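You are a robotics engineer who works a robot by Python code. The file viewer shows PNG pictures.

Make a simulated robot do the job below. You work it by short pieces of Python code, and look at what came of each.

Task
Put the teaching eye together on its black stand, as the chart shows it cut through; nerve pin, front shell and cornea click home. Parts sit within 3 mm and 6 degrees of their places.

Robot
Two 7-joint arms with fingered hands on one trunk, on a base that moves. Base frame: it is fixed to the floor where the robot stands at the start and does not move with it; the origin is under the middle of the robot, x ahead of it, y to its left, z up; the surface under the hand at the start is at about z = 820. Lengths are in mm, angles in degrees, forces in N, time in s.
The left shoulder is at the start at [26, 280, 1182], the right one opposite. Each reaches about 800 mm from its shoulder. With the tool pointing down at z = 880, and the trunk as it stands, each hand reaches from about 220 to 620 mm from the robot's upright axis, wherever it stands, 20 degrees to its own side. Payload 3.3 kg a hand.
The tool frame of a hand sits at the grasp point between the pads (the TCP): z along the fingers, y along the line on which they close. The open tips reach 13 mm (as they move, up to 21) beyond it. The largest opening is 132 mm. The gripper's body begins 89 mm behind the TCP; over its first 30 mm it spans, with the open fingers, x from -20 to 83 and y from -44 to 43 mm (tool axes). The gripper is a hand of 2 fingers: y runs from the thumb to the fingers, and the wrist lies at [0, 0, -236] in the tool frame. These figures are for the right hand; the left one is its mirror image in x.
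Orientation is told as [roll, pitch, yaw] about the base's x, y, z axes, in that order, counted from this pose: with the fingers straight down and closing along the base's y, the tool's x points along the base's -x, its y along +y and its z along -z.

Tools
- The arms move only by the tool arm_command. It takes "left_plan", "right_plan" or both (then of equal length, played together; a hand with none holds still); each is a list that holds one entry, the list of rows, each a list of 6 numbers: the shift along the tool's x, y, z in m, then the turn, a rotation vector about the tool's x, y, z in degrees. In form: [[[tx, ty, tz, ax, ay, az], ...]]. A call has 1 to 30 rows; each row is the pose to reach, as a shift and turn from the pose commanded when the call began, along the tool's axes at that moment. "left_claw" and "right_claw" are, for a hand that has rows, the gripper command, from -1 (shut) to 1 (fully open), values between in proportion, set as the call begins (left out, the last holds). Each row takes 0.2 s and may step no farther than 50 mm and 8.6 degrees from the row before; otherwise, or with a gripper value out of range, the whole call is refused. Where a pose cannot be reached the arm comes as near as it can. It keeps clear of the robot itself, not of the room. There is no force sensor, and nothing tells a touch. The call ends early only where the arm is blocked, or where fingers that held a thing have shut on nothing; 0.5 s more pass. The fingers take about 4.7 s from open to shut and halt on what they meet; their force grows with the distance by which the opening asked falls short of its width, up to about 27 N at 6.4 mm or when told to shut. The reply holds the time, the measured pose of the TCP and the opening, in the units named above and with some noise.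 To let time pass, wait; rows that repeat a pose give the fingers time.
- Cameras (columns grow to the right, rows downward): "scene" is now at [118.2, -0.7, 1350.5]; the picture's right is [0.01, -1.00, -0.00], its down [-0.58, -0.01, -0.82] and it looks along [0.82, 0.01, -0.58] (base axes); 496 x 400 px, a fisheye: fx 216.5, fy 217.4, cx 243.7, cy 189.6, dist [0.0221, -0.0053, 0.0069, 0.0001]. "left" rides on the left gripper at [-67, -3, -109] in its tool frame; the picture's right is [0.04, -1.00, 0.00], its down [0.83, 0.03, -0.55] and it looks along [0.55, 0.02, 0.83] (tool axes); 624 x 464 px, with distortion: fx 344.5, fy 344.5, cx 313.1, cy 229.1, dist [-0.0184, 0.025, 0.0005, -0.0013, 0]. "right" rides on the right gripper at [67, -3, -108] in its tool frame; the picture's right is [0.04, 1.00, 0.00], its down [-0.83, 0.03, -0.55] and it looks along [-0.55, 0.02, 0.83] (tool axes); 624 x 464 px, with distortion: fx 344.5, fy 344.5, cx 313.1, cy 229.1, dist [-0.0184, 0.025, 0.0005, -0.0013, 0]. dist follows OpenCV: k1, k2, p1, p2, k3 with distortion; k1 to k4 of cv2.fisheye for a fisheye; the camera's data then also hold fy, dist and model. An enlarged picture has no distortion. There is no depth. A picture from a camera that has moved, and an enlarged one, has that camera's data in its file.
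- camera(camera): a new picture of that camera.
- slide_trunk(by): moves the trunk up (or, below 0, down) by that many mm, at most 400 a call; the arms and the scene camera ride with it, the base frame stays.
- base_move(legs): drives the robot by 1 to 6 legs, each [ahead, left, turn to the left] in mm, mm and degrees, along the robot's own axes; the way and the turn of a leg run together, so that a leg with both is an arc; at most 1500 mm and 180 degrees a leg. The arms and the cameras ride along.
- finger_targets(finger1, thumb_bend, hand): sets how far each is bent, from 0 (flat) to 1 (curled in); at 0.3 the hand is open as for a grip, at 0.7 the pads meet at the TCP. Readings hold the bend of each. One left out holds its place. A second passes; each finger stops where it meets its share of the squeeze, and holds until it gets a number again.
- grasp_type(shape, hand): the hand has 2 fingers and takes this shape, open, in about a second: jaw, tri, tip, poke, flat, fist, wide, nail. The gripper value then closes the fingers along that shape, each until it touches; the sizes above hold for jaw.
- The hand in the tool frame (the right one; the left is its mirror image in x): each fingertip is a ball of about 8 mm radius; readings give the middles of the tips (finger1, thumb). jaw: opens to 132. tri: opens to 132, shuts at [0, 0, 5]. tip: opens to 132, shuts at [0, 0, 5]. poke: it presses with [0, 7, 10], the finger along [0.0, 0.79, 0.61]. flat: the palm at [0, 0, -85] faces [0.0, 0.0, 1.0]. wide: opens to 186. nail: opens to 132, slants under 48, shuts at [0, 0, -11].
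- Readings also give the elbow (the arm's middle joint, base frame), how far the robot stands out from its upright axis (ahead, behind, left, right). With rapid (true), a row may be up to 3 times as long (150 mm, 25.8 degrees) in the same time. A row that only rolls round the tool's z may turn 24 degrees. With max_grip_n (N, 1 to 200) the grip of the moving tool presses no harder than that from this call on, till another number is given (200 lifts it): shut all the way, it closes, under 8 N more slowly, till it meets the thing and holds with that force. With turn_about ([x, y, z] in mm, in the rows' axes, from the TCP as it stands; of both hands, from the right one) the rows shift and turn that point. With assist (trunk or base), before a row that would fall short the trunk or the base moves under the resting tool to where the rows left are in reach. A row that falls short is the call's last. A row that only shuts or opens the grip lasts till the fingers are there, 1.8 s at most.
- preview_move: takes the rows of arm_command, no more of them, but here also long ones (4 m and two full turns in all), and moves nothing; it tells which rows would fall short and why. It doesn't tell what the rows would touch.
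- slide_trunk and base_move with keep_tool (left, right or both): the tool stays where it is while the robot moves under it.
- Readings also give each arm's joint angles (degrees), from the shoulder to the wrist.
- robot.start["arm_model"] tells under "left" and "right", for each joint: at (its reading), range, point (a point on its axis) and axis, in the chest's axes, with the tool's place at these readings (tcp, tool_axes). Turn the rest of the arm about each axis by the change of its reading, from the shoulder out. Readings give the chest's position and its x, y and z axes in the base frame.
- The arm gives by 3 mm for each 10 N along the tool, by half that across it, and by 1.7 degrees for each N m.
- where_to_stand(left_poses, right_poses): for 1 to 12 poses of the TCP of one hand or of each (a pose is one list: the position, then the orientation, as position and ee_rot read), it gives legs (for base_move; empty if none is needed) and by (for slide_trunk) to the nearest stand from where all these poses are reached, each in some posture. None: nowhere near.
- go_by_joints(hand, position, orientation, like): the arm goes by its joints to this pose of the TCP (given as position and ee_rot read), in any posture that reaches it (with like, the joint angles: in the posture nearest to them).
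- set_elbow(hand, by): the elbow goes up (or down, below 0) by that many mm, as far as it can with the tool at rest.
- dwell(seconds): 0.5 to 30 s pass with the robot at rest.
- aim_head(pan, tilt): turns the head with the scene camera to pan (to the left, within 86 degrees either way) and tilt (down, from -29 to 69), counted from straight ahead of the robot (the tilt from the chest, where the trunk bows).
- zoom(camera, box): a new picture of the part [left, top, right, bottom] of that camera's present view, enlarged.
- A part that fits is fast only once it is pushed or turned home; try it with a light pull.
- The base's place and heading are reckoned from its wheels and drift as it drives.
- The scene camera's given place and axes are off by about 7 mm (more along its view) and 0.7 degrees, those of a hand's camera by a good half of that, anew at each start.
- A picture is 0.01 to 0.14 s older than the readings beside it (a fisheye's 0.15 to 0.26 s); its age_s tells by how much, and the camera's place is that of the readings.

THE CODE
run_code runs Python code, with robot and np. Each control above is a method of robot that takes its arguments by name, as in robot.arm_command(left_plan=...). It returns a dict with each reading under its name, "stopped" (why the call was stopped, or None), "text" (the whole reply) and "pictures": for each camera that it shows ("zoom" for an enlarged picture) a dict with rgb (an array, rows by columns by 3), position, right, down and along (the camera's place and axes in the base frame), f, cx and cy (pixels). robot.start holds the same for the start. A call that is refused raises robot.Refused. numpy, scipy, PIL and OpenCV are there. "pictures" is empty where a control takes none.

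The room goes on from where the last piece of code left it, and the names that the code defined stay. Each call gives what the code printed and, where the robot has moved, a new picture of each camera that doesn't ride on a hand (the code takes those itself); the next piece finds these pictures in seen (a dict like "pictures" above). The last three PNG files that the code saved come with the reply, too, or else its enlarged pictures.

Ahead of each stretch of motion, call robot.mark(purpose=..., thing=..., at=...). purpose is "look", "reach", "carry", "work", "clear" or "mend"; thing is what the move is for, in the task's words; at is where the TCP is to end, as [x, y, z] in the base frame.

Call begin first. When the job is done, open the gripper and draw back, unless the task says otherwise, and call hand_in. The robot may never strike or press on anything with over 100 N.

Request:
begin()

```text
The code runs in /workdir/runs/start0.
time_s: 0.0
left_position: [382.1, 147.0, 1041.6]
left_ee_rot: [0.0, 0.2, 0.0]
left_finger_gap: 131.9
left_shape: jaw
left_bend: [0.3, 0.3]
left_fingertips: [[0.1, 74.0, 5.4], [-0.5, -74.8, 5.4]]
left_joint angles: [128.6, 14.2, -106.2, 96.1, -79.9, 34.7, -100.1]
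left_elbow: [262.7, 326.6, 1350.4]
right_position: [285.4, -522.1, 1027.7]
right_ee_rot: [0.1, 0.1, 0.0]
right_finger_gap: 131.8
right_shape: jaw
right_bend: [0.3, 0.3]
right_fingertips: [[-0.3, 73.4, 5.1], [-0.5, -73.7, 5.5]]
right_joint angles: [-3.2, 134.9, -7.6, 108.4, -60.4, 37.6, 27.6]
right_elbow: [70.9, -490.8, 1383.8]
trunk travel left (down, up): [-464.0, 297.0]
robot x, y, heading: [-2.7, 1.8, -0.2]
stands out: [473.0, 280.0, 384.0, 606.0]
chest position: [9.7, -0.8, 1181.6]
chest axes: [[0.9995, 0.0, -0.0322], [0.0, 1.0, 0.0015], [0.0322, -0.0015, 0.9995]]
head pan, tilt: [0.9, 35.0]
at 0 s; pictures: scene
```

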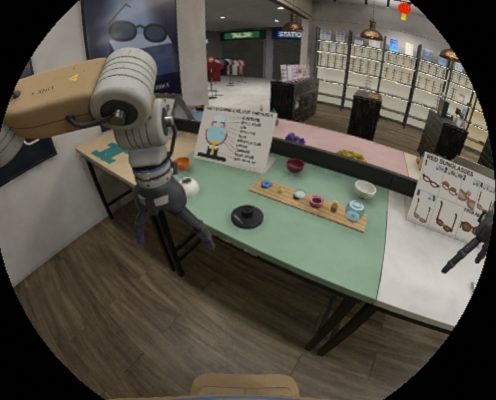

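```python
from PIL import Image
def save(p,n):
    Image.fromarray(np.asarray(p['rgb']).astype('uint8')).save(n)
r=robot.zoom(camera='scene',box=[190,100,280,175]); save(r['pictures']['zoom'],'z1.png'); print(r['text']); print({k:v for k,v in r['pictures']['zoom'].items() if k!='rgb'})
r=robot.zoom(camera='scene',box=[240,150,390,250]); save(r['pictures']['zoom'],'z2.png')
r=robot.zoom(camera='scene',box=[150,140,280,240]); save(r['pictures']['zoom'],'z3.png')
print(robot.start.keys()); print(robot.start['arm_model'])
```

```text
5.13 times; it has an f, cx and cy of its own
{'position': array([ 1.1820e+02, -7.0000e-01,  1.3505e+03]), 'right': array([ 0.015 , -0.9999, -0.0016]), 'down': array([-0.5758, -0.0074, -0.8176]), 'along': array([ 0.8175,  0.0132, -0.5758]), 'f': 1111.1, 'cx': 297.0, 'cy': 532.1, 'age_s': 0.158}
dict_keys(['stopped', 'text', 'time_s', 'left_position', 'left_ee_rot', 'left_finger_gap', 'left_shape', 'left_bend', 'left_fingertips', 'left_joint angles', 'left_elbow', 'right_position', 'right_ee_rot', 'right_finger_gap', 'right_shape', 'right_bend', 'right_fingertips', 'right_joint angles', 'right_elbow', 'trunk travel left (down, up)', 'robot x, y, heading', 'stands out', 'chest position', 'chest axes', 'head pan, tilt', 'pictures', 'arm_model'])
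{'left': {'at': [128.62, 14.2, -106.19, 96.09, -79.93, 34.69, -100.14], 'range': [[-66.0, 170.0], [-23.0, 147.0], [-147.0, 147.0], [2.0, 144.0], [-84.0, 84.0], [-115.0, 115.0], [-172.0, 172.0]], 'point': [[16.3, 216.0, 0.5], [16.3, 282.0, 0.4], [82.3, 303.6, 53.5], [246.5, 327.4, 175.3], [323.5, 143.0, 165.9], [365.1, 150.0, 109.1], [367.0, 149.9, 54.2]], 'axis': [[0.0, -1.0, 0.0015], [-0.6266, 0.0012, 0.7794], [-0.7556, -0.2463, -0.607], [0.5484, 0.2691, -0.7917], [-0.7893, -0.1461, -0.5964], [-0.176, 0.9844, -0.0082], [-0.0344, 0.0022, 0.9994]], 'slides': [False, False, False, False, False, False, False], 'tcp': [373.2, 149.5, -127.1], 'tool_axes': [[-0.9994, 0.0, -0.0344], [0.0, 1.0, -0.0022], [0.0344, -0.0022, -0.9994]]}, 'right': {'at': [-3.18, 134.91, -7.56, 108.41, -60.37, 37.64, 27.64], 'range': [[-66.0, 170.0], [-23.0, 147.0], [-147.0, 147.0], [2.0, 144.0], [-84.0, 84.0], [-115.0, 115.0], [-172.0, 172.0]], 'point': [[16.3, -212.3, 1.2], [16.3, -278.4, 1.3], [19.5, -340.2, 63.0], [54.9, -487.0, 202.8], [247.5, -480.1, 149.1], [269.4, -518.5, 93.9], [271.3, -518.6, 38.9]], 'axis': [[0.0, -1.0, 0.0015], [-0.9986, 0.0001, 0.0523], [0.0369, -0.7072, 0.7061], [0.1681, 0.7009, 0.6932], [0.3461, -0.7004, 0.6242], [0.8854, 0.4639, 0.0295], [0.0343, -0.0019, -0.9994]], 'slides': [False, False, False, False, False, False, False], 'tcp': [277.5, -518.9, -142.3], 'tool_axes': [[-0.9994, 0.0, -0.0343], [0.0001, 1.0, -0.0019], [0.0343, -0.0019, -0.9994]]}}
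at 0 s; pictures: z1.png, z2.png, z3.png
```

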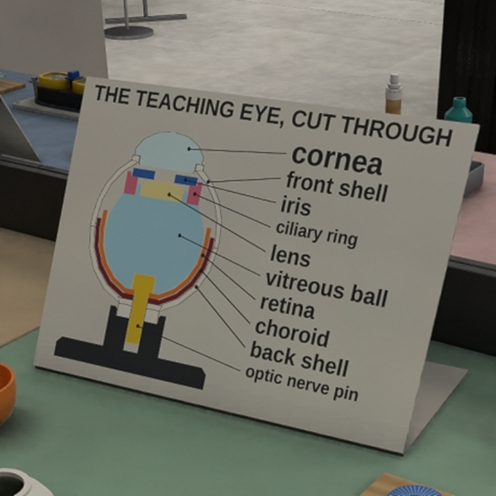

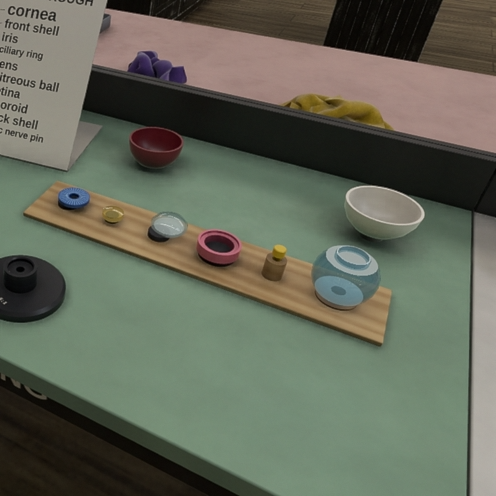

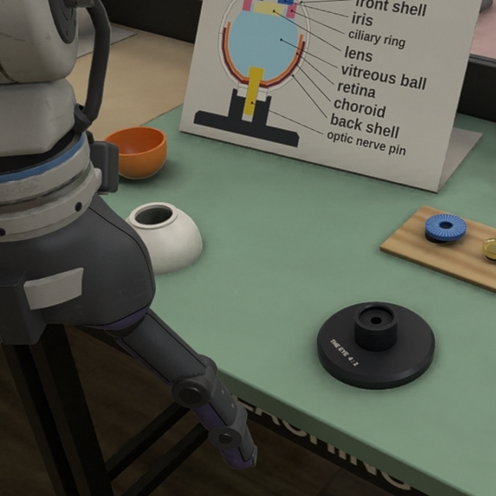

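```python
import cv2
def zz(cam,box,n,scale=2):
    r=robot.zoom(camera=cam,box=box); p=r['pictures']['zoom']
    im=np.asarray(p['rgb']).astype('uint8')
    if scale!=1: im=cv2.resize(im,None,fx=scale,fy=scale,interpolation=cv2.INTER_CUBIC)
    Image.fromarray(im).save(n); return p
a=zz('scene',[192,116,238,166],'z1.png')
b=zz('scene',[255,170,325,215],'z2.png')
c=zz('scene',[305,175,385,230],'z3.png')
print(a['rgb'].shape,a['f'],b['f'],c['f'])
```

```text
(496, 496, 3) 1850.3 1450.0 1045.6
at 0 s; pictures: z1.png, z2.png, z3.png
```

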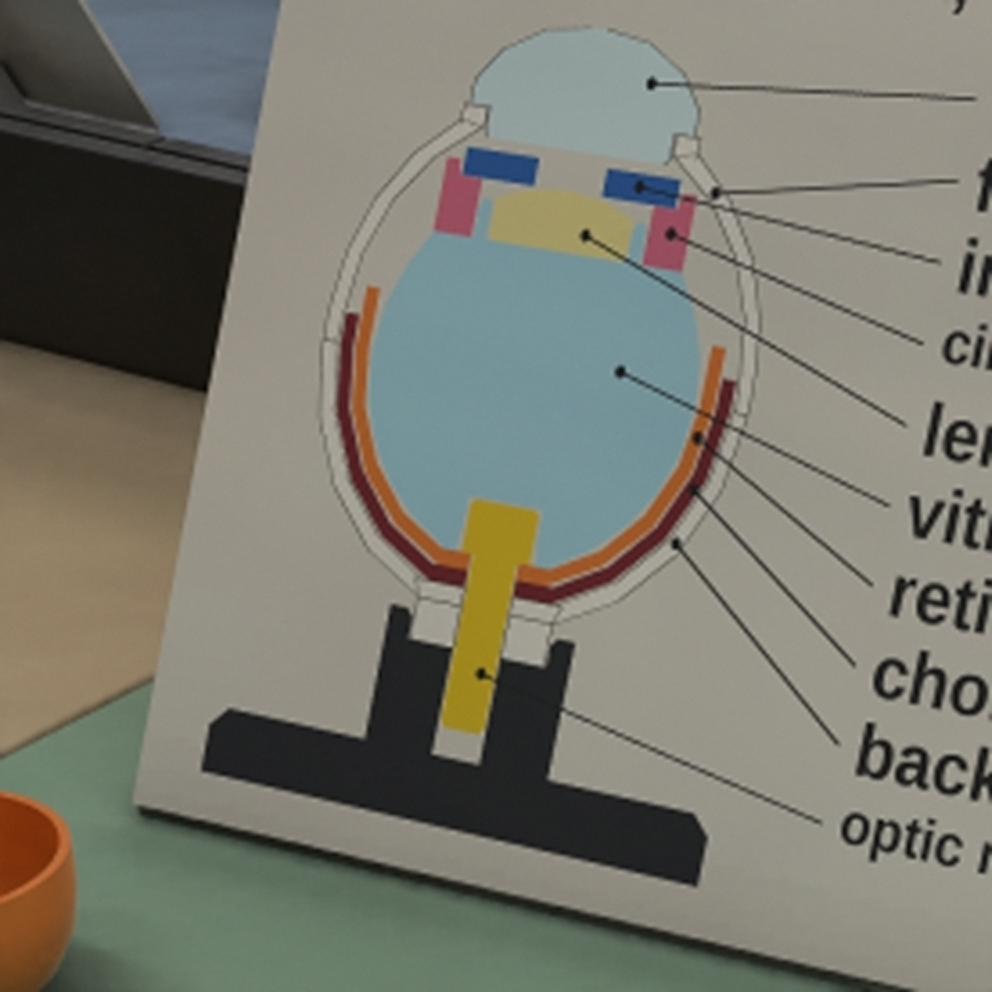

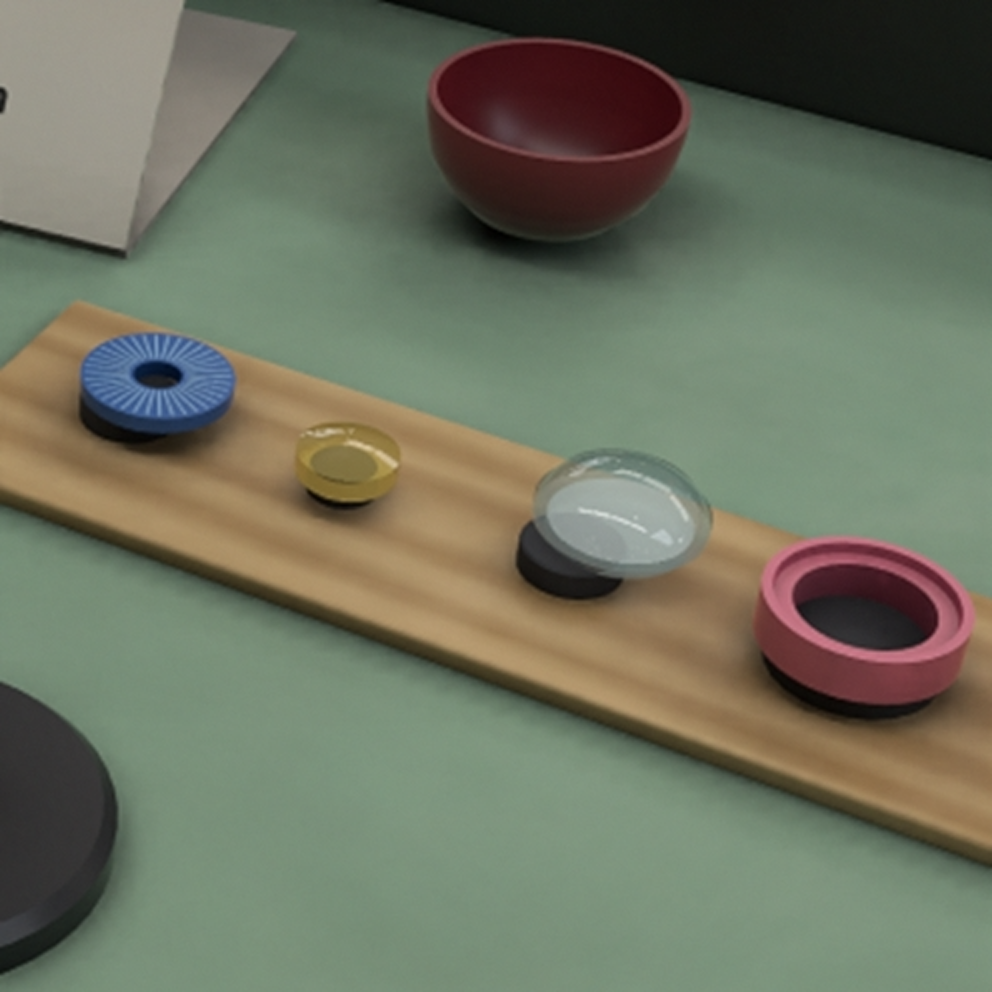

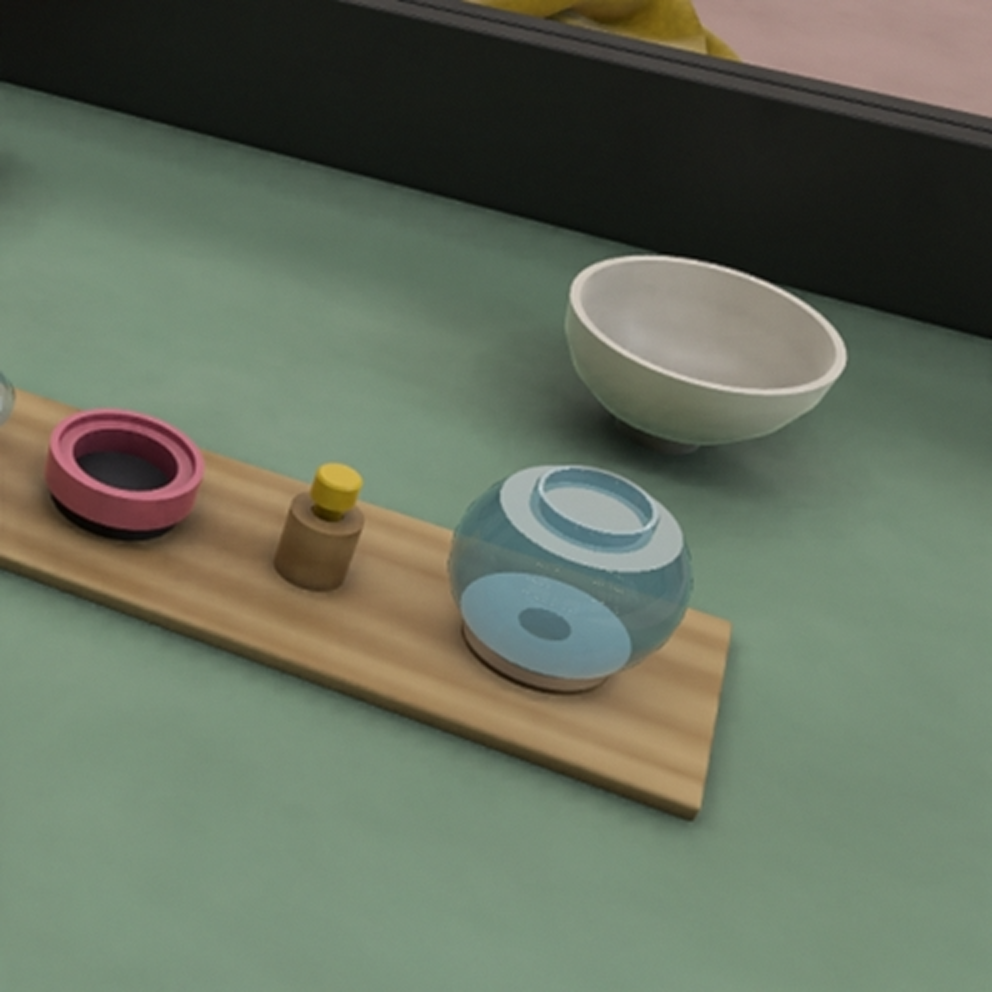

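```python
P0={'chart':a,'b':b,'c':c}
r=robot.camera(camera='left'); L0=r['pictures']['left']; save(L0,'l.png')
r=robot.camera(camera='right'); R0=r['pictures']['right']; save(R0,'r.png')
print({k:v for k,v in L0.items() if k!='rgb'}); print({k:v for k,v in R0.items() if k!='rgb'})
P0['stand']=zz('scene',[225,195,270,235],'z1.png',1)
P0['fs']=zz('scene',[165,150,215,205],'z2.png',1)
im=np.hstack([P0['stand']['rgb'],P0['fs']['rgb']]).astype('uint8')
Image.fromarray(cv2.resize(im,None,fx=1.6,fy=1.6,interpolation=cv2.INTER_CUBIC)).save('z3.png')
save(L0,'l.png');save(R0,'r.png')
import os; os.remove('z1.png'); os.remove('z2.png')
```

```text
{'position': array([ 449. ,  142.5, 1149.3]), 'right': array([-4.110e-02, -9.992e-01,  4.000e-04]), 'down': array([-0.8326,  0.0345,  0.553 ]), 'along': array([-0.5525,  0.0224, -0.8332]), 'f': 344.5, 'cx': 313.1, 'cy': 229.1, 'fy': 344.5, 'dist': array([-0.0184,  0.025 ,  0.0005, -0.0013,  0.    ]), 'model': 'radial', 'age_s': 0.071}
{'position': array([ 220.4, -524.1, 1137.4]), 'right': array([-3.940e-02,  9.993e-01,  3.000e-04]), 'down': array([0.8325, 0.0327, 0.553 ]), 'along': array([ 0.5526,  0.0221, -0.8332]), 'f': 344.5, 'cx': 313.1, 'cy': 229.1, 'fy': 344.5, 'dist': array([-0.0184,  0.025 ,  0.0005, -0.0013,  0.    ]), 'model': 'radial', 'age_s': 0.087}
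at 0 s; pictures: z3.png, l.png, r.png
```

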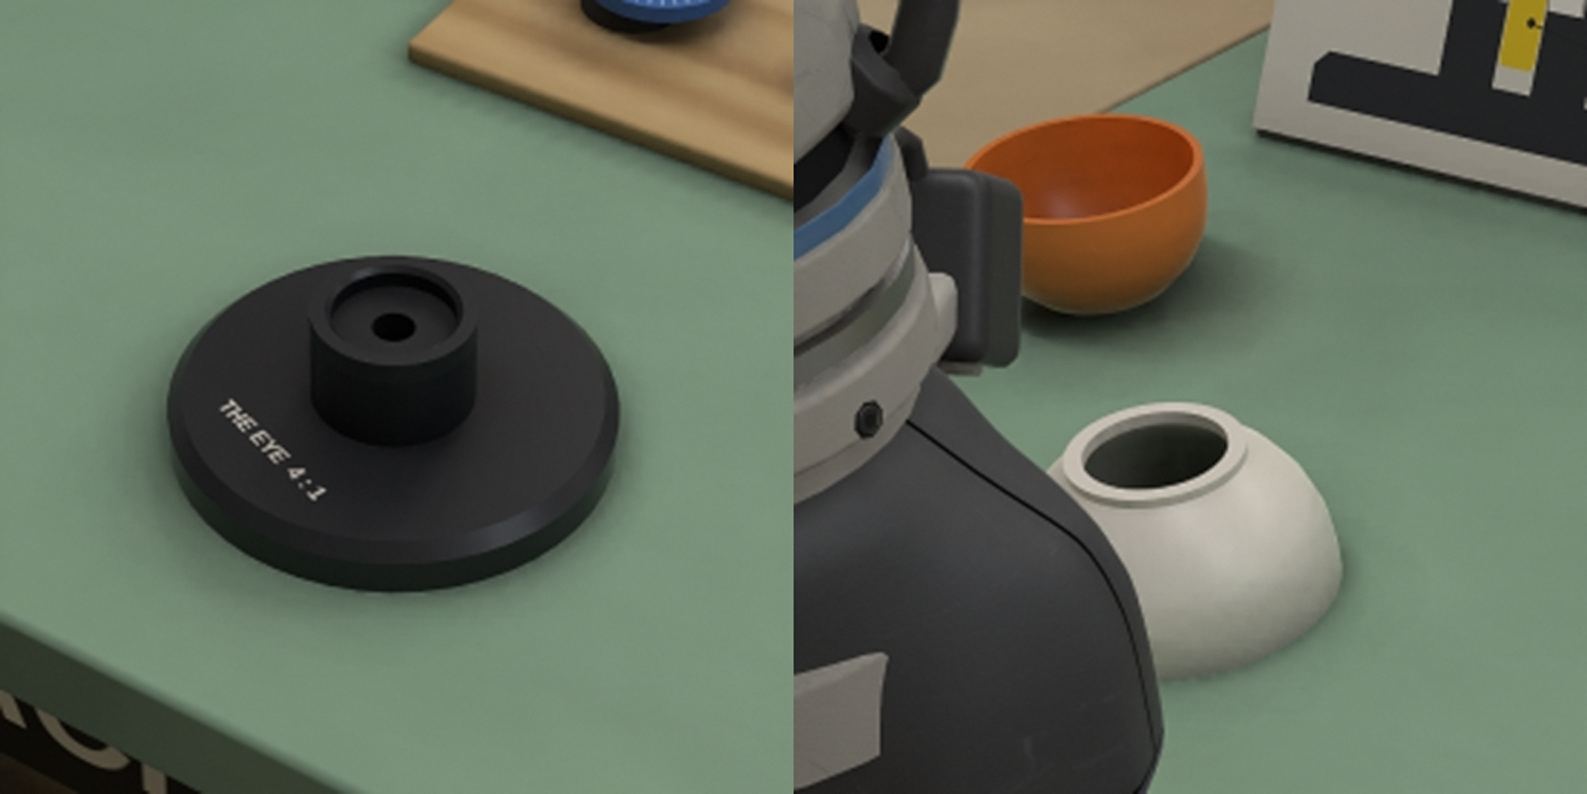

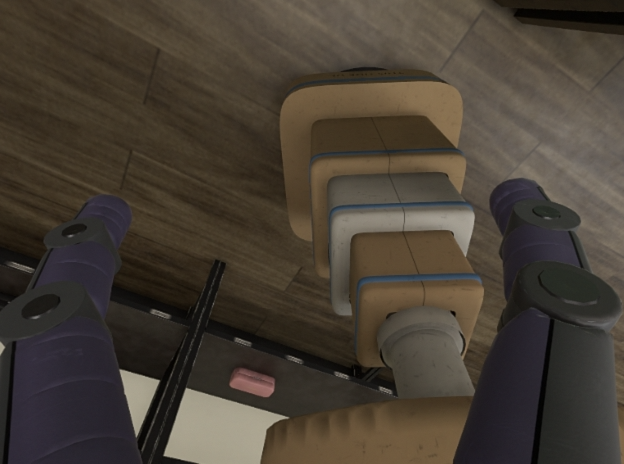

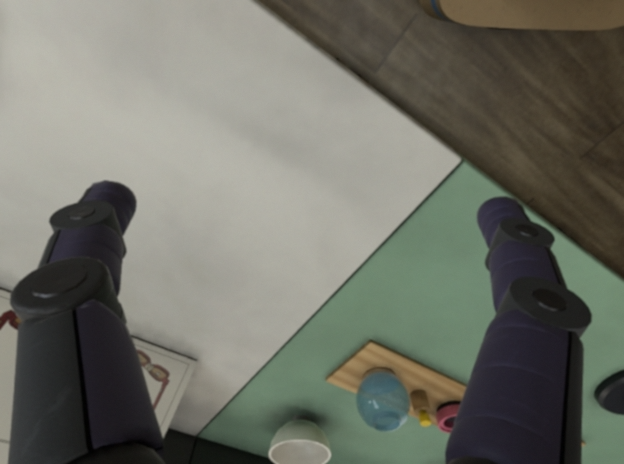

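```python
def ray(p,u,v):
    fy=p.get('fy',p['f'])
    if 'dist' in p and p['dist'] is not None:
        K=np.array([[p['f'],0,p['cx']],[0,fy,p['cy']],[0,0,1.]])
        pt=np.array([[[u,v]]],float)
        if len(p['dist'])==4: x,y=cv2.fisheye.undistortPoints(pt,K,np.array(p['dist'],float))[0,0]
        else: x,y=cv2.undistortPoints(pt,K,np.array(p['dist'],float))[0,0]
    else: x=(u-p['cx'])/p['f']; y=(v-p['cy'])/fy
    d=x*np.array(p['right'])+y*np.array(p['down'])+np.array(p['along'])
    return np.array(p['position'],float),d/np.linalg.norm(d)
def onz(p,u,v,z):
    o,d=ray(p,u,v); return o+d*(z-o[2])/d[2]
def proj(p,X):
    X=np.atleast_2d(np.array(X,float))-np.array(p['position'])
    M=np.array([p['right'],p['down'],p['along']]).T
    C=np.linalg.solve(M,X.T).T
    fy=p.get('fy',p['f'])
    K=np.array([[p['f'],0,p['cx']],[0,fy,p['cy']],[0,0,1.]])
    if 'dist' in p and p['dist'] is not None:
        if len(p['dist'])==4: return cv2.fisheye.projectPoints(C.reshape(-1,1,3),np.zeros(3),np.zeros(3),K,np.array(p['dist'],float))[0].reshape(-1,2)
        return cv2.projectPoints(C.reshape(-1,1,3),np.zeros(3),np.zeros(3),K,np.array(p['dist'],float))[0].reshape(-1,2)
    return np.c_[p['cx']+p['f']*C[:,0]/C[:,2],p['cy']+fy*C[:,1]/C[:,2]]
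def tri(*rays):
    A=np.zeros((3,3));b=np.zeros(3)
    for o,d in rays:
        M=np.eye(3)-np.outer(d,d);A+=M;b+=M@o
    X=np.linalg.solve(A,b)
    return X,[np.linalg.norm(np.cross(X-o,d)) for o,d in rays]
np.set_printoptions(precision=1,suppress=True)
S0=robot.start['pictures']['scene']
print({k:v for k,v in S0.items() if k!='rgb'})
for n,p,u,v,z in [('stand',P0['stand'],393/1.6,410/1.6,830),('fs',P0['fs'],(1155-794)/1.6,450/1.6,870),('retina',P0['fs'],(1085-794)/1.6,168/1.6,870),
 ('choroid',b,280,50,868),('iris',b,79,187,845),('lens',b,174,229,845),('cornea',b,311,258,845),('cil',b,432,299,850),('pin',c,169,238,865),('ball',c,299,253,900),('back',c,353,162,875),
 ('board1',c,366,312,828),('board2',c,349,404,828),('board3',b,39,150,828),('chartL',a,69,403,820),('chartR',b,63,127,820)]:
    print(n,onz(p,u,v,z))
for n,u,v in [('edge',376,303),('edge2',215,237),('edge3',300,274),('back',390,190),('back2',300,160),('left',77,149)]:
    print(n,onz(S0,u,v,820))
print(tri(ray(S0,376,303),ray(R0,464,160)))
print(tri(ray(c,349,404),ray(R0,370,341)))
print(tri(ray(c,366,312),ray(R0,326,379)))
print(tri(ray(c,169,238),ray(R0,426,422)))
```

```text
{'position': array([ 118.2,   -0.7, 1350.5]), 'right': array([ 0., -1., -0.]), 'down': array([-0.6, -0. , -0.8]), 'along': array([ 0.8,  0. , -0.6]), 'f': 216.5, 'cx': 243.7, 'cy': 189.6, 'fy': 217.4, 'dist': array([ 0., -0.,  0.,  0.]), 'model': 'fisheye', 'age_s': 0.158}
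stand [692.5  -4.  830. ]
fs [860.6 251.1 870. ]
retina [1041.8  318.6  870. ]
choroid [1021.3 -235.2  868. ]
iris [881.  -86.2 845. ]
lens [ 835.8 -140.3  845. ]
cornea [ 807.3 -217.   845. ]
cil [ 762.5 -274.6  850. ]
pin [ 730.4 -341.8  865. ]
ball [ 671.2 -399.1  900. ]
back [ 817.7 -516.7  875. ]
board1 [ 692.1 -480.8  828. ]
board2 [ 602.3 -424.4  828. ]
board3 [951.6 -65.3 828. ]
chartL [1171.9  292.2  820. ]
chartR [995.1 -84.7 820. ]
edge [ 332.  -363.7  820. ]
edge2 [599.5 102.1 820. ]
edge3 [ 454.6 -156.4  820. ]
back [ 877.2 -713.8  820. ]
back2 [1154.4 -291.3  820. ]
left [1417.8 1357.5  820. ]
(array([ 340.4, -369.2,  813.9]), [np.float64(5.461125447140527), np.float64(5.461125447140316)])
(array([ 608.7, -429.1,  824.3]), [np.float64(2.158810481434203), np.float64(2.1588104814343843)])
(array([ 697.5, -484.8,  825.9]), [np.float64(2.1457387190076522), np.float64(2.145738719007547)])
(array([ 724.1, -338.1,  873.3]), [np.float64(2.637281901616759), np.float64(2.637281901616693)])
at 0 s; pictures: none, as the robot has not moved
```

```python
def sym(p,a,b):
    o1,d1=ray(p,*a); o2,d2=ray(p,*b)
    m=np.array([1,-1,1.])
    return tri((o1,d1),(o2*m,d2*m))
print('top box front top',sym(L0,(360,279),(480,277)))
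print('top box front bottom',sym(L0,(352,238),(455,232)))
print('mid box front top',sym(L0,(334,210),(472,205)))
print('low box front top',sym(L0,(313,159),(464,152)))
print('low box front bot',sym(L0,(313,122),(430,117)))
print('base front',sym(L0,(295,88),(450,84)))
u_=np.array([0.866,-0.5]); v_=np.array([.5,.866]); O=np.array([336,-366.])
def tf(xy): d=np.array(xy[:2])-O; return np.array([d@u_,d@v_])
print(tf([0,0]))
zz('scene',[130,200,400,400],'z1.png',2)
zz('left',[250,50,520,464],'z2.png',1.5)
for poses in ([[818,-517,870,0,0,-30]],[[1021,-235,865,0,0,-30]],[[818,-517,870,0,0,-30],[1021,-235,865,0,0,-30],[692,-4,900,0,0,-30]]):
    try: print(robot.where_to_stand(right_poses=poses)['text'])
    except Exception as e: print(e)
```

```text
top box front top (array([105.1,  87.5, 769.8]), [np.float64(1.3518986456248856), np.float64(1.351898645624819)])
top box front bottom (array([105.6,  89. , 659.5]), [np.float64(2.1652616922322387), np.float64(2.1652616922321113)])
mid box front top (array([146.6, 118.6, 635.6]), [np.float64(0.1525379898705823), np.float64(0.15253798987054776)])
low box front top (array([181. , 153.5, 483.6]), [np.float64(1.3669808540557453), np.float64(1.366980854055692)])
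low box front bot (array([184.4, 153.2, 240. ]), [np.float64(0.5045743082060772), np.float64(0.5045743082060673)])
base front (array([265.3, 195.1, 229. ]), [np.float64(2.847166210627015), np.float64(2.8471662106270763)])
[-474.  149.]
legs: [[375.0, 0.0, 0.0], [0.0, 0.0, 15.0]]
by: 0.0
legs: [[450.0, 75.0, 0.0], [0.0, 0.0, 30.0]]
by: 0.0
legs: [[450.0, 0.0, 0.0], [0.0, 0.0, 15.0]]
by: -100.0
at 0 s; pictures: scene, z1.png, z2.png
```

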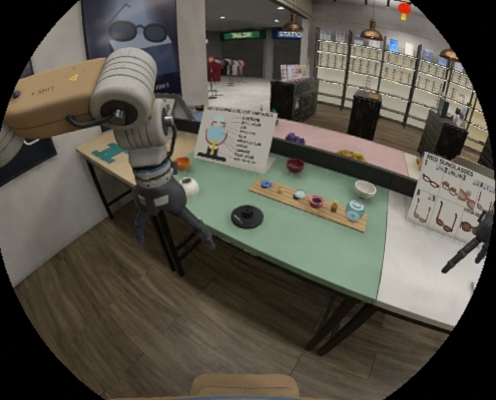

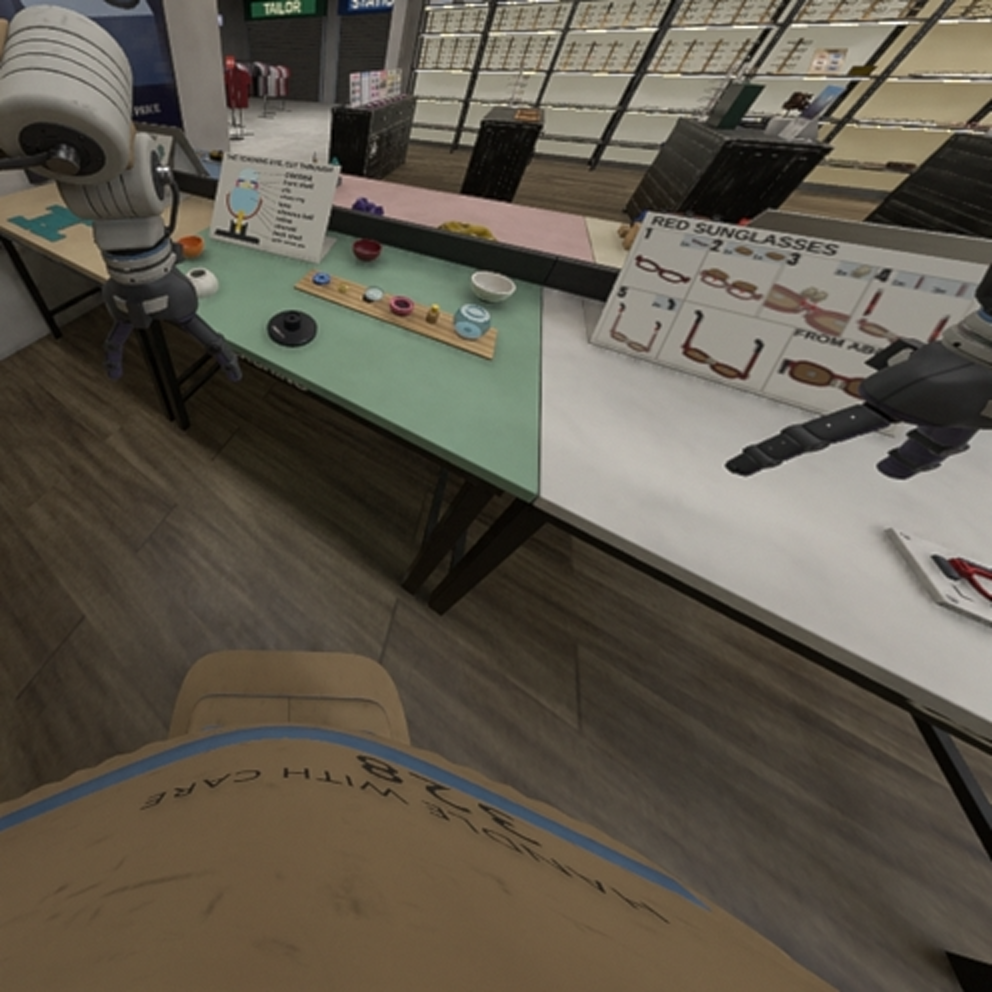

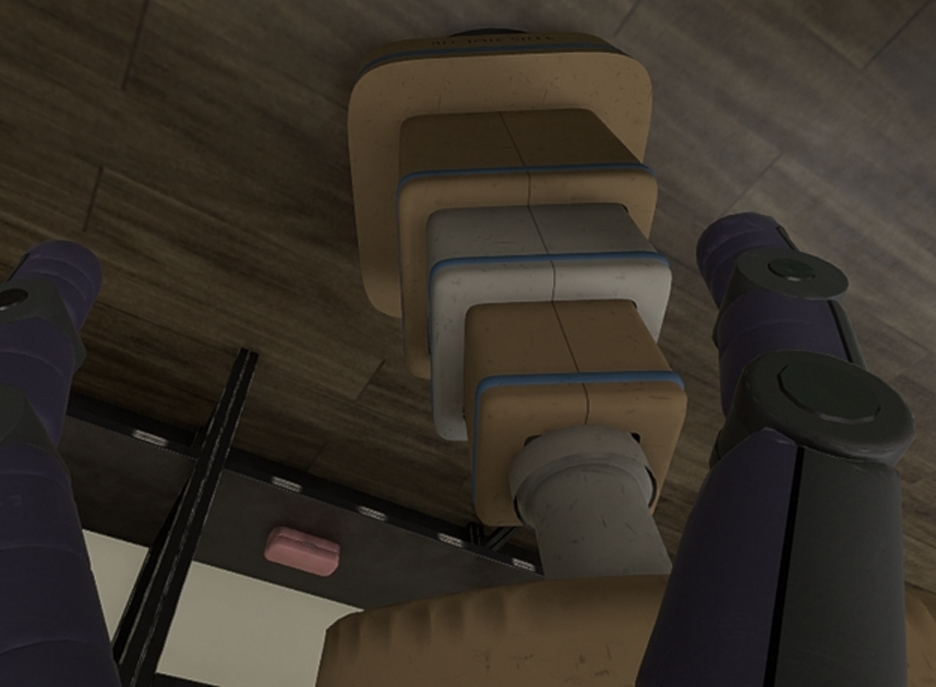

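```python
from scipy.spatial.transform import Rotation as Rot
from scipy.optimize import least_squares
AM=robot.start['arm_model']
R00=np.diag([-1.,1,-1])
def rpy2R(r): return Rot.from_euler('xyz',r,degrees=True).as_matrix()@R00
def R2rpy(R): return Rot.from_matrix(R@R00).as_euler('xyz',degrees=True)
def rod(a,t):
    K=np.array([[0,-a[2],a[1]],[a[2],0,-a[0]],[-a[1],a[0],0]]); return np.eye(3)+np.sin(t)*K+(1-np.cos(t))*K@K
def fk(h,q,full=False):
    m=AM[h]; R=np.eye(3); t=np.zeros(3); pts=[]
    for i in range(7):
        a=np.array(m['axis'][i]); a=a/np.linalg.norm(a); p=np.array(m['point'][i])
        pts.append(R@p+t)
        Ri=rod(a,np.radians(q[i]-m['at'][i]))
        t=R@(p-Ri@p)+t; R=R@Ri
    out=(R@np.array(m['tcp'])+t, R@np.array(m['tool_axes']).T)
    return out+(pts,) if full else out
for h in ('left','right'):
    q=np.array(AM[h]['at']); 
    for e in (2,10,20,30,45,60,90,120,144):
        q[3]=e; _,_,pts=fk(h,q,True); print(h,e,np.linalg.norm(pts[5]-pts[1]).round(),end='; ')
    print()
C=np.array(robot.start['chest axes']).T; cp=np.array(robot.start['chest position'])
p,R=fk('right',AM['right']['at']); print(C@p+cp,R2rpy(C@R))
print(sym(L0,(268,428),(520,398)))
zz('scene',[150,200,260,290],'z1.png',2)
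zz('scene',[280,270,390,370],'z2.png',2)
print(tf(onz(S0,307,349,0)),tf(onz(S0,322,354,0)),tf(onz(S0,183,275,0)),tf(onz(S0,174,270,0)))
```

```text
left 2 507.0; left 10 510.0; left 20 509.0; left 30 504.0; left 45 491.0; left 60 470.0; left 90 405.0; left 120 316.0; left 144 233.0; 
right 2 529.0; right 10 531.0; right 20 530.0; right 30 525.0; right 45 510.0; right 60 487.0; right 90 417.0; right 120 321.0; right 144 231.0; 
[ 282.5 -519.5 1029.7] [-0.  -0.1 -0. ]
(array([-258.4,  259.6,  772. ]), [np.float64(22.13038987721182), np.float64(22.130389877211787)])
[71.5 40.6] [ 77.2 -57. ] [ 121.3 1020.6] [ 114.4 1107.5]
at 0 s; pictures: z1.png, z2.png
```

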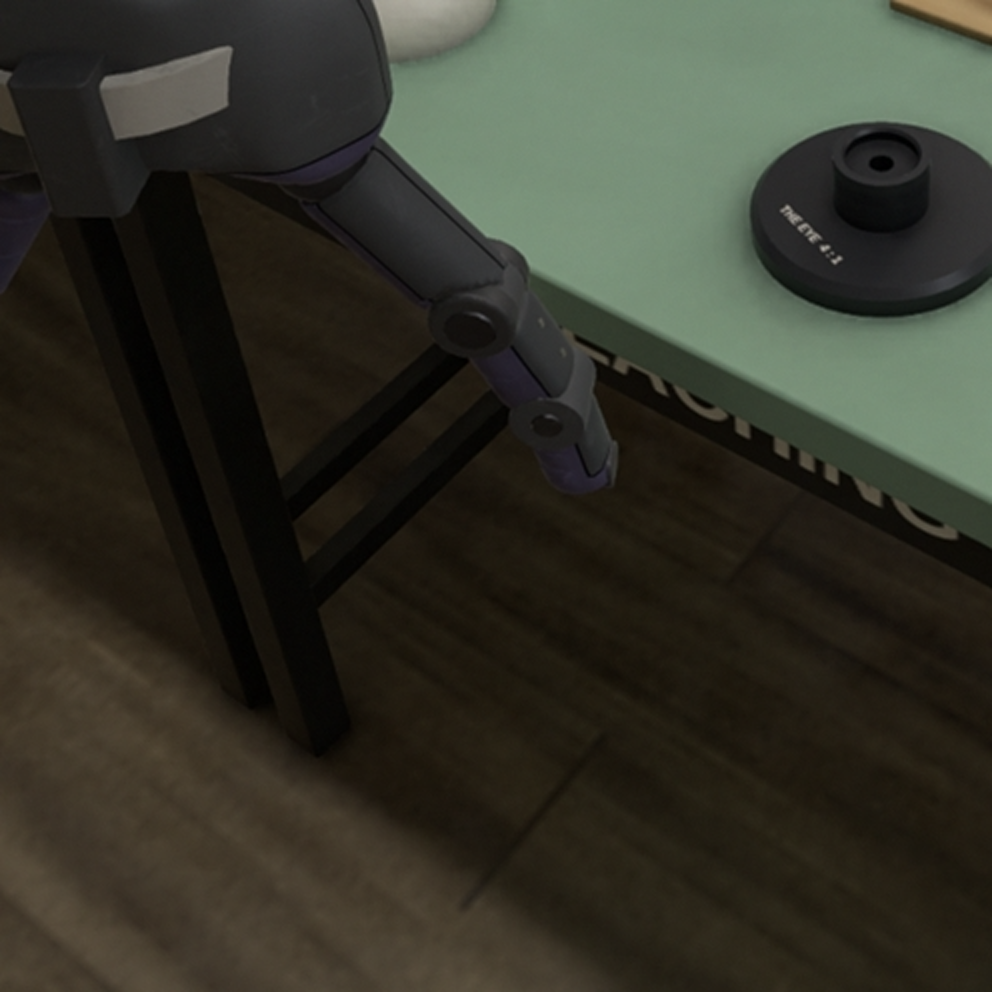

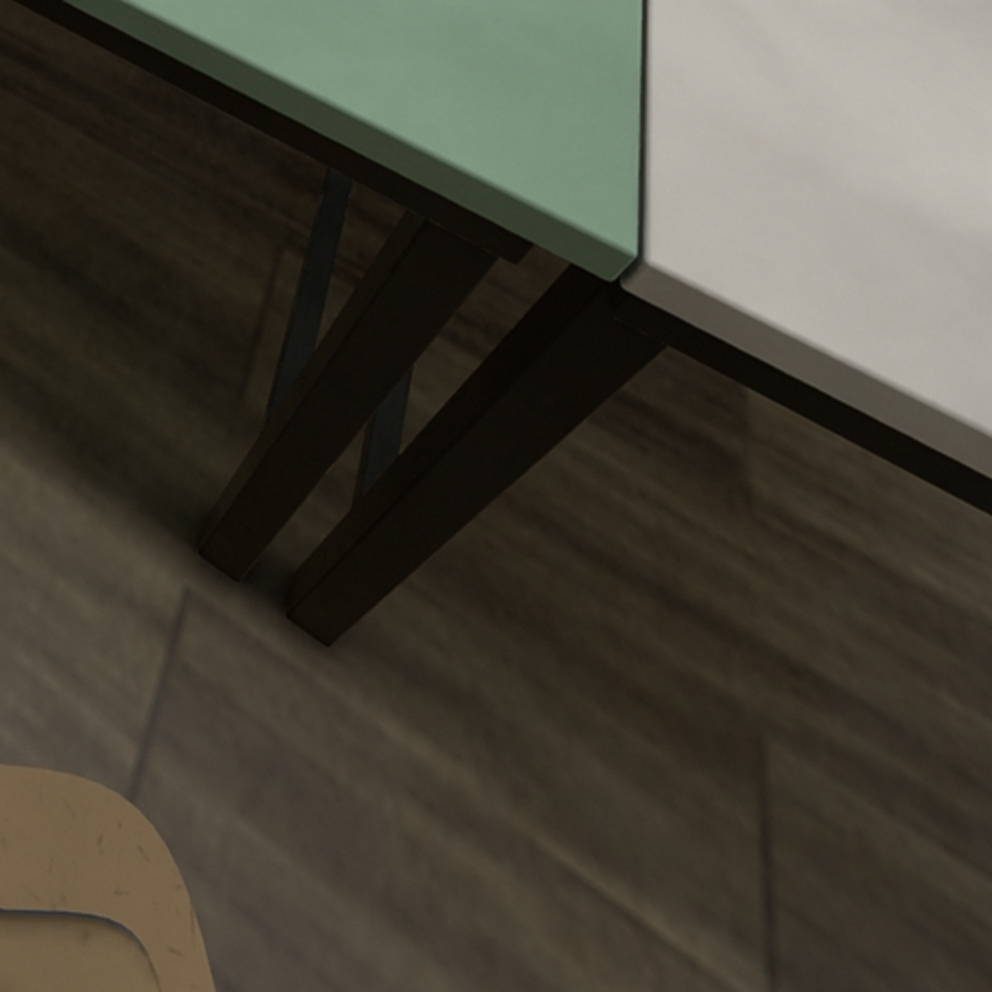

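```python
e1=zz('scene',[150,200,260,290],'z1.png',2); e2=zz('scene',[280,270,390,370],'z2.png',2)
os.remove('z1.png');os.remove('z2.png')
E=[onz(e1,535/2,271/2,820),onz(e1,990/2,502/2,820),onz(e2,110/2,0,820),onz(e2,637/2,253/2,820)]
print(np.array(E)); d=E[0]-E[3]; print(np.degrees(np.arctan2(-d[0],d[1])))
E2=[onz(R0,464,160,820),onz(R0,622,281,820),onz(R0,253,0,820)]; print(np.array(E2)); d=E2[1]-E2[2]; print(np.degrees(np.arctan2(-d[0],d[1])))
def ik(h,p,R,q0=None,n=6,rng=np.random.default_rng(0)):
    rg=np.array(AM[h]['range']); best=None
    for k in range(n):
        q=np.array(q0 if q0 is not None else AM[h]['at'],float) if k==0 else rng.uniform(rg[:,0]*.7+rg[:,1]*.3,rg[:,0]*.3+rg[:,1]*.7)
        q=np.clip(q,rg[:,0]+3.1,rg[:,1]-3.1); qs=q.copy()
        def f(q):
            a,b=fk(h,q); return np.r_[a-p,Rot.from_matrix(b@R.T).as_rotvec()*200,(q-qs)*0.005]
        s=least_squares(f,q,bounds=(rg[:,0]+3,rg[:,1]-3),max_nfev=40)
        e=np.linalg.norm(s.fun[:6])
        if best is None or e<best[0]: best=(e,s.x)
        if e<1: break
    return best
import time
parts={'stand':(132,492,900),'fs':(151,797,850),'ret':(273,946,865),'cho':(532,456,865),'iris':(336,515,845),'cil':(328,292,845),'ball':(311,139,870),'back':(497,110,870)}
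def Rz(a): return Rot.from_euler('z',a,degrees=True).as_matrix()
for (u0,v0,hd,dz) in [(-180,480,0,-50),(-190,480,35,-50),(-190,500,45,-50),(-190,470,25,-50)]:
    print(u0,v0,hd)
    for n,(u,v,z) in parts.items():
        q=Rz(-hd)@np.array([u-u0,v-v0,z]); 
        print('  ',n,q,'dR',np.hypot(q[0]-26,q[1]+280).round(),'dL',np.hypot(q[0]-26,q[1]-280).round())
```

```text
[[ 663.   147.3  820. ]
 [ 541.5  -45.6  820. ]
 [ 472.  -151.2  820. ]
 [ 345.  -367.2  820. ]]
-31.720763734276975
[[ 343.9 -371.1  820. ]
 [ 492.3 -132.8  820. ]
 [ 221.4 -570.   820. ]]
-31.781587760237716
-180 480 0
   stand [312.  12. 900.] dR 409.0 dL 392.0
   fs [331. 317. 850.] dR 670.0 dL 307.0
   ret [453. 466. 865.] dR 860.0 dL 466.0
   cho [712. -24. 865.] dR 732.0 dL 750.0
   iris [516.  35. 845.] dR 583.0 dL 548.0
   cil [ 508. -188.  845.] dR 491.0 dL 672.0
   ball [ 491. -341.  870.] dR 469.0 dL 776.0
   back [ 677. -370.  870.] dR 657.0 dL 920.0
-190 480 35
   stand [ 270.6 -174.9  900. ] dR 266.0 dL 516.0
   fs [461.2  64.1 850. ] dR 555.0 dL 486.0
   ret [646.6 116.2 865. ] dR 736.0 dL 642.0
   cho [ 577.7 -433.8  865. ] dR 573.0 dL 902.0
   iris [ 450.9 -273.   845. ] dR 425.0 dL 697.0
   cil [ 316.5 -451.1  845. ] dR 337.0 dL 787.0
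   ball [ 214.8 -566.7  870. ] dR 343.0 dL 867.0
   back [ 350.5 -697.1  870. ] dR 529.0 dL 1030.0
-190 500 45
   stand [ 222.  -233.3  900. ] dR 202.0 dL 550.0
   fs [451.1 -31.1 850. ] dR 493.0 dL 527.0
   ret [642.8 -12.  865. ] dR 672.0 dL 682.0
   cho [ 479.4 -541.6  865. ] dR 523.0 dL 938.0
   iris [ 382.5 -361.3  845. ] dR 366.0 dL 734.0
   cil [ 219.2 -513.4  845. ] dR 303.0 dL 817.0
   ball [  99.  -609.5  870. ] dR 338.0 dL 893.0
   back [ 210.  -761.6  870. ] dR 516.0 dL 1058.0
-190 470 25
   stand [ 301.1 -116.1  900. ] dR 320.0 dL 482.0
   fs [447.2 152.2 850. ] dR 604.0 dL 440.0
   ret [620.8 235.7 865. ] dR 787.0 dL 596.0
   cho [ 648.4 -317.8  865. ] dR 624.0 dL 863.0
   iris [ 495.7 -181.5  845. ] dR 480.0 dL 659.0
   cil [ 394.2 -380.2  845. ] dR 382.0 dL 756.0
   ball [ 314.2 -511.7  870. ] dR 370.0 dL 843.0
   back [ 470.5 -616.6  870. ] dR 558.0 dL 1001.0
at 0 s; pictures: 020_zoom.png, 021_zoom.png
```

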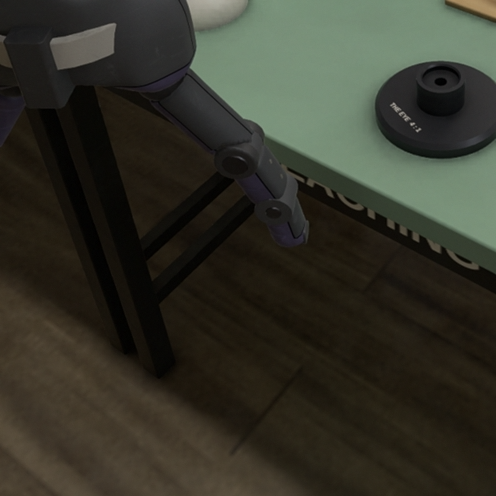

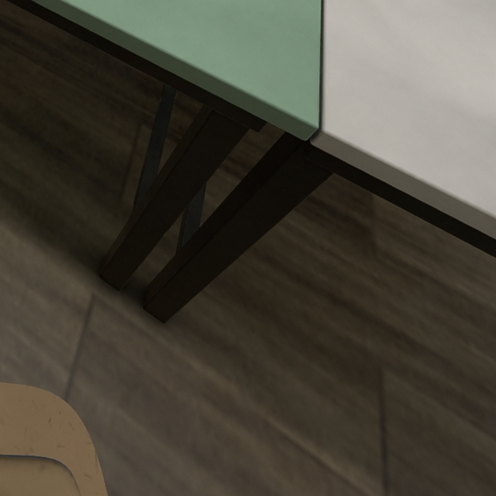

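```python
th=np.radians(-31.75); u_=np.array([np.cos(th),np.sin(th)]); v_=np.array([-np.sin(th),np.cos(th)]); O=np.array([344,-369.])
W={'stand':(692,-4,900),'fs':(861,251,850),'ret':(1042,319,865),'cho':(1021,-235,865),'iris':(881,-86,845),'lens':(836,-140,845),'cor':(807,-217,845),'cil':(762,-275,845),'pin':(725,-339,865),'ball':(671,-399,870),'back':(818,-517,870)}
for n,w in W.items(): print(n,tf(w))
for pitch in (0,-15,-30):
  for x in (520,550,580,610,640,680,720):
    r=robot.where_to_stand(right_poses=[[x,-280,865,0,pitch,0]]); print(pitch,x,r['text'].replace('\n',' '))
```

```text
stand [103.9 493.5]
fs [113.4 799.3]
ret [231.5 952.3]
cho [505.2 470.2]
iris [307.7 523.2]
lens [297.9 453.6]
cor [313.7 372.9]
cil [306.  299.9]
pin [308.2 226. ]
ball [293.9 146.6]
back [480.9 123.6]
0 520 legs: [[75.0, 0.0, 0.0]] by: 0.0
0 550 legs: [[75.0, 0.0, 0.0]] by: -100.0
0 580 legs: [[150.0, 0.0, 0.0]] by: 0.0
0 610 legs: [[150.0, 0.0, 0.0]] by: 0.0
0 640 legs: [[225.0, 0.0, 0.0]] by: 0.0
0 680 legs: [[225.0, 0.0, 0.0]] by: 0.0
0 720 legs: [[300.0, 0.0, 0.0]] by: 0.0
-15 520 legs: [] by: 0.0
-15 550 legs: [[75.0, 0.0, 0.0]] by: 0.0
-15 580 legs: [[75.0, 0.0, 0.0]] by: 0.0
-15 610 legs: [[75.0, 0.0, 0.0]] by: -100.0
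-15 640 legs: [[150.0, 0.0, 0.0]] by: 0.0
-15 680 legs: [[150.0, 0.0, 0.0]] by: 0.0
-15 720 legs: [[225.0, 0.0, 0.0]] by: 0.0
-30 520 legs: [] by: 0.0
-30 550 legs: [] by: 0.0
-30 580 legs: [] by: 0.0
-30 610 legs: [[75.0, 0.0, 0.0]] by: 0.0
-30 640 legs: [[75.0, 0.0, 0.0]] by: 0.0
-30 680 legs: [[75.0, 0.0, 0.0]] by: -100.0
-30 720 legs: [[150.0, 0.0, 0.0]] by: 0.0
at 0 s; pictures: scene
```

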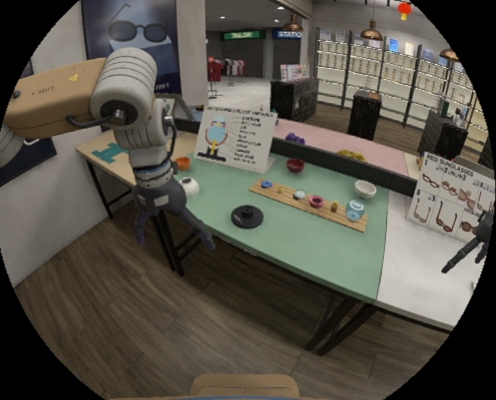

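```python
def rowto(p0,R0_,p,R):
    return list(np.r_[R0_.T@(np.array(p)-p0)/1000,Rot.from_matrix(R0_.T@R).as_rotvec(degrees=True)])
for h,y in (('right',-280),('left',280)):
  p0=np.array(robot.start[h+'_position']); Rr=rpy2R(robot.start[h+'_ee_rot'])
  for pitch in (0,-30):
    xs=list(range(420,780,20))
    rows=[rowto(p0,Rr,[x,y,865],rpy2R([0,pitch,0])) for x in xs]
    r=robot.preview_move(**{h+'_plan':[rows]}); print(h,pitch,r['text'])
```

```text
right 0 right hand would fall short: row 1, 2, 3, 4, 5, 6, 7, 8, 9, 10, 11, 12, 13, 14, 15, 16, 17, 18 (row 1: joint 1, 2 at its end (1 is at the shoulder); short by 20.0 mm and 0.0 degrees; no clear posture reaches the last pose from here; it does with the base 200.0 mm ahead and 0.0 to the left and the trunk moved by -150.0; with assist the robot looks for a place from which the rows are in reach)
right fingertips at the last pose, as now bent (base frame): [[759.0, -205.0, 862.0], [759.0, -353.0, 862.0]]
right -30 right hand would fall short: row 5, 6, 7, 8, 9, 10, 11, 12, 13, 14, 15, 16, 17, 18 (row 5: joint 1, 2 at its end (1 is at the shoulder); short by 8.0 mm and 0.0 degrees; no clear posture reaches the last pose from here; it does with the base 100.0 mm ahead and 0.0 to the left and the trunk moved by -150.0; with assist the robot looks for a place from which the rows are in reach)
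right fingertips at the last pose, as now bent (base frame): [[762.0, -205.0, 862.0], [762.0, -353.0, 863.0]]
left 0 left hand would fall short: row 8, 9, 10, 11, 12, 13, 14, 15, 16, 17, 18 (row 8: joint 3 at its end (1 is at the shoulder); short by 12.0 mm and 0.0 degrees; no clear posture reaches the last pose from here; it does with the base 200.0 mm ahead and 0.0 to the left and the trunk moved by -150.0; with assist the robot looks for a place from which the rows are in reach)
left fingertips at the last pose, as now bent (base frame): [[759.0, 354.0, 862.0], [759.0, 205.0, 862.0]]
left -30 left hand would fall short: row 15, 16, 17, 18 (row 15: joint 3 at its end (1 is at the shoulder); short by 12.0 mm and 0.0 degrees; no clear posture reaches the last pose from here; it does with the base 100.0 mm ahead and 0.0 to the left and the trunk moved by -150.0; with assist the robot looks for a place from which the rows are in reach)
left fingertips at the last pose, as now bent (base frame): [[762.0, 354.0, 863.0], [762.0, 205.0, 863.0]]
at 0 s; pictures: scene
```

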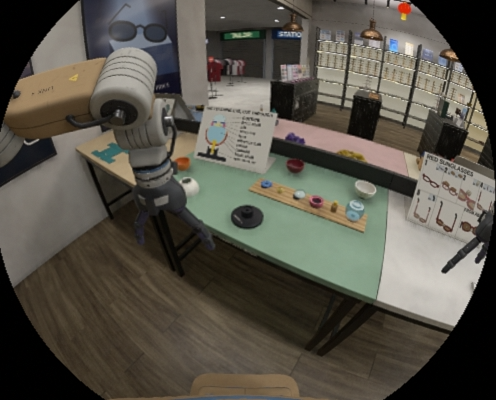

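```python
ch=robot.zoom(camera='scene',box=[190,100,280,175])['pictures']['zoom']
BL=onz(ch,35,366,820); BR=onz(ch,404,453,820); ex=(BR-BL)/np.linalg.norm(BR-BL)
def onplane(p,u,v,P,n):
    o,d=ray(p,u,v); return o+d*((P-o)@n)/(d@n)
TL=onplane(ch,87,77,BL,ex); TR=onplane(ch,478,123,BR,ex)
print(BL,BR,TL,TR,np.linalg.norm(BR-BL),TL-BL,TR-BR)
ey=(TL-BL+TR-BR); ey/=np.linalg.norm(ey)
def rect(p,P,ex,ey,w,h,s):
    X,Y=np.meshgrid(np.arange(int(w*s))/s,(h-np.arange(int(h*s))/s))
    pts=P+X.reshape(-1,1)*ex+Y.reshape(-1,1)*ey
    uv=proj(p,pts).reshape(X.shape+(2,)).astype('float32')
    return cv2.remap(np.asarray(p['rgb']).astype('uint8'),uv[...,0],uv[...,1],cv2.INTER_CUBIC)
Image.fromarray(rect(P0['chart'],BL,ex,ey,250,290,4)).save('z1.png')
s=P0['stand']; print(np.linalg.norm(onz(s,167/1.6,415/1.6,830)-onz(s,620/1.6,415/1.6,830)))
```

```text
[1171.8  292.   820. ] [999.3 -85.3 820. ] [1305.   231.1 1078.7] [1129.3 -144.7 1081. ] 414.87600664860554 [133.3 -60.9 258.7] [130.  -59.4 261. ]
117.44834449142104
at 0 s; pictures: z1.png
```

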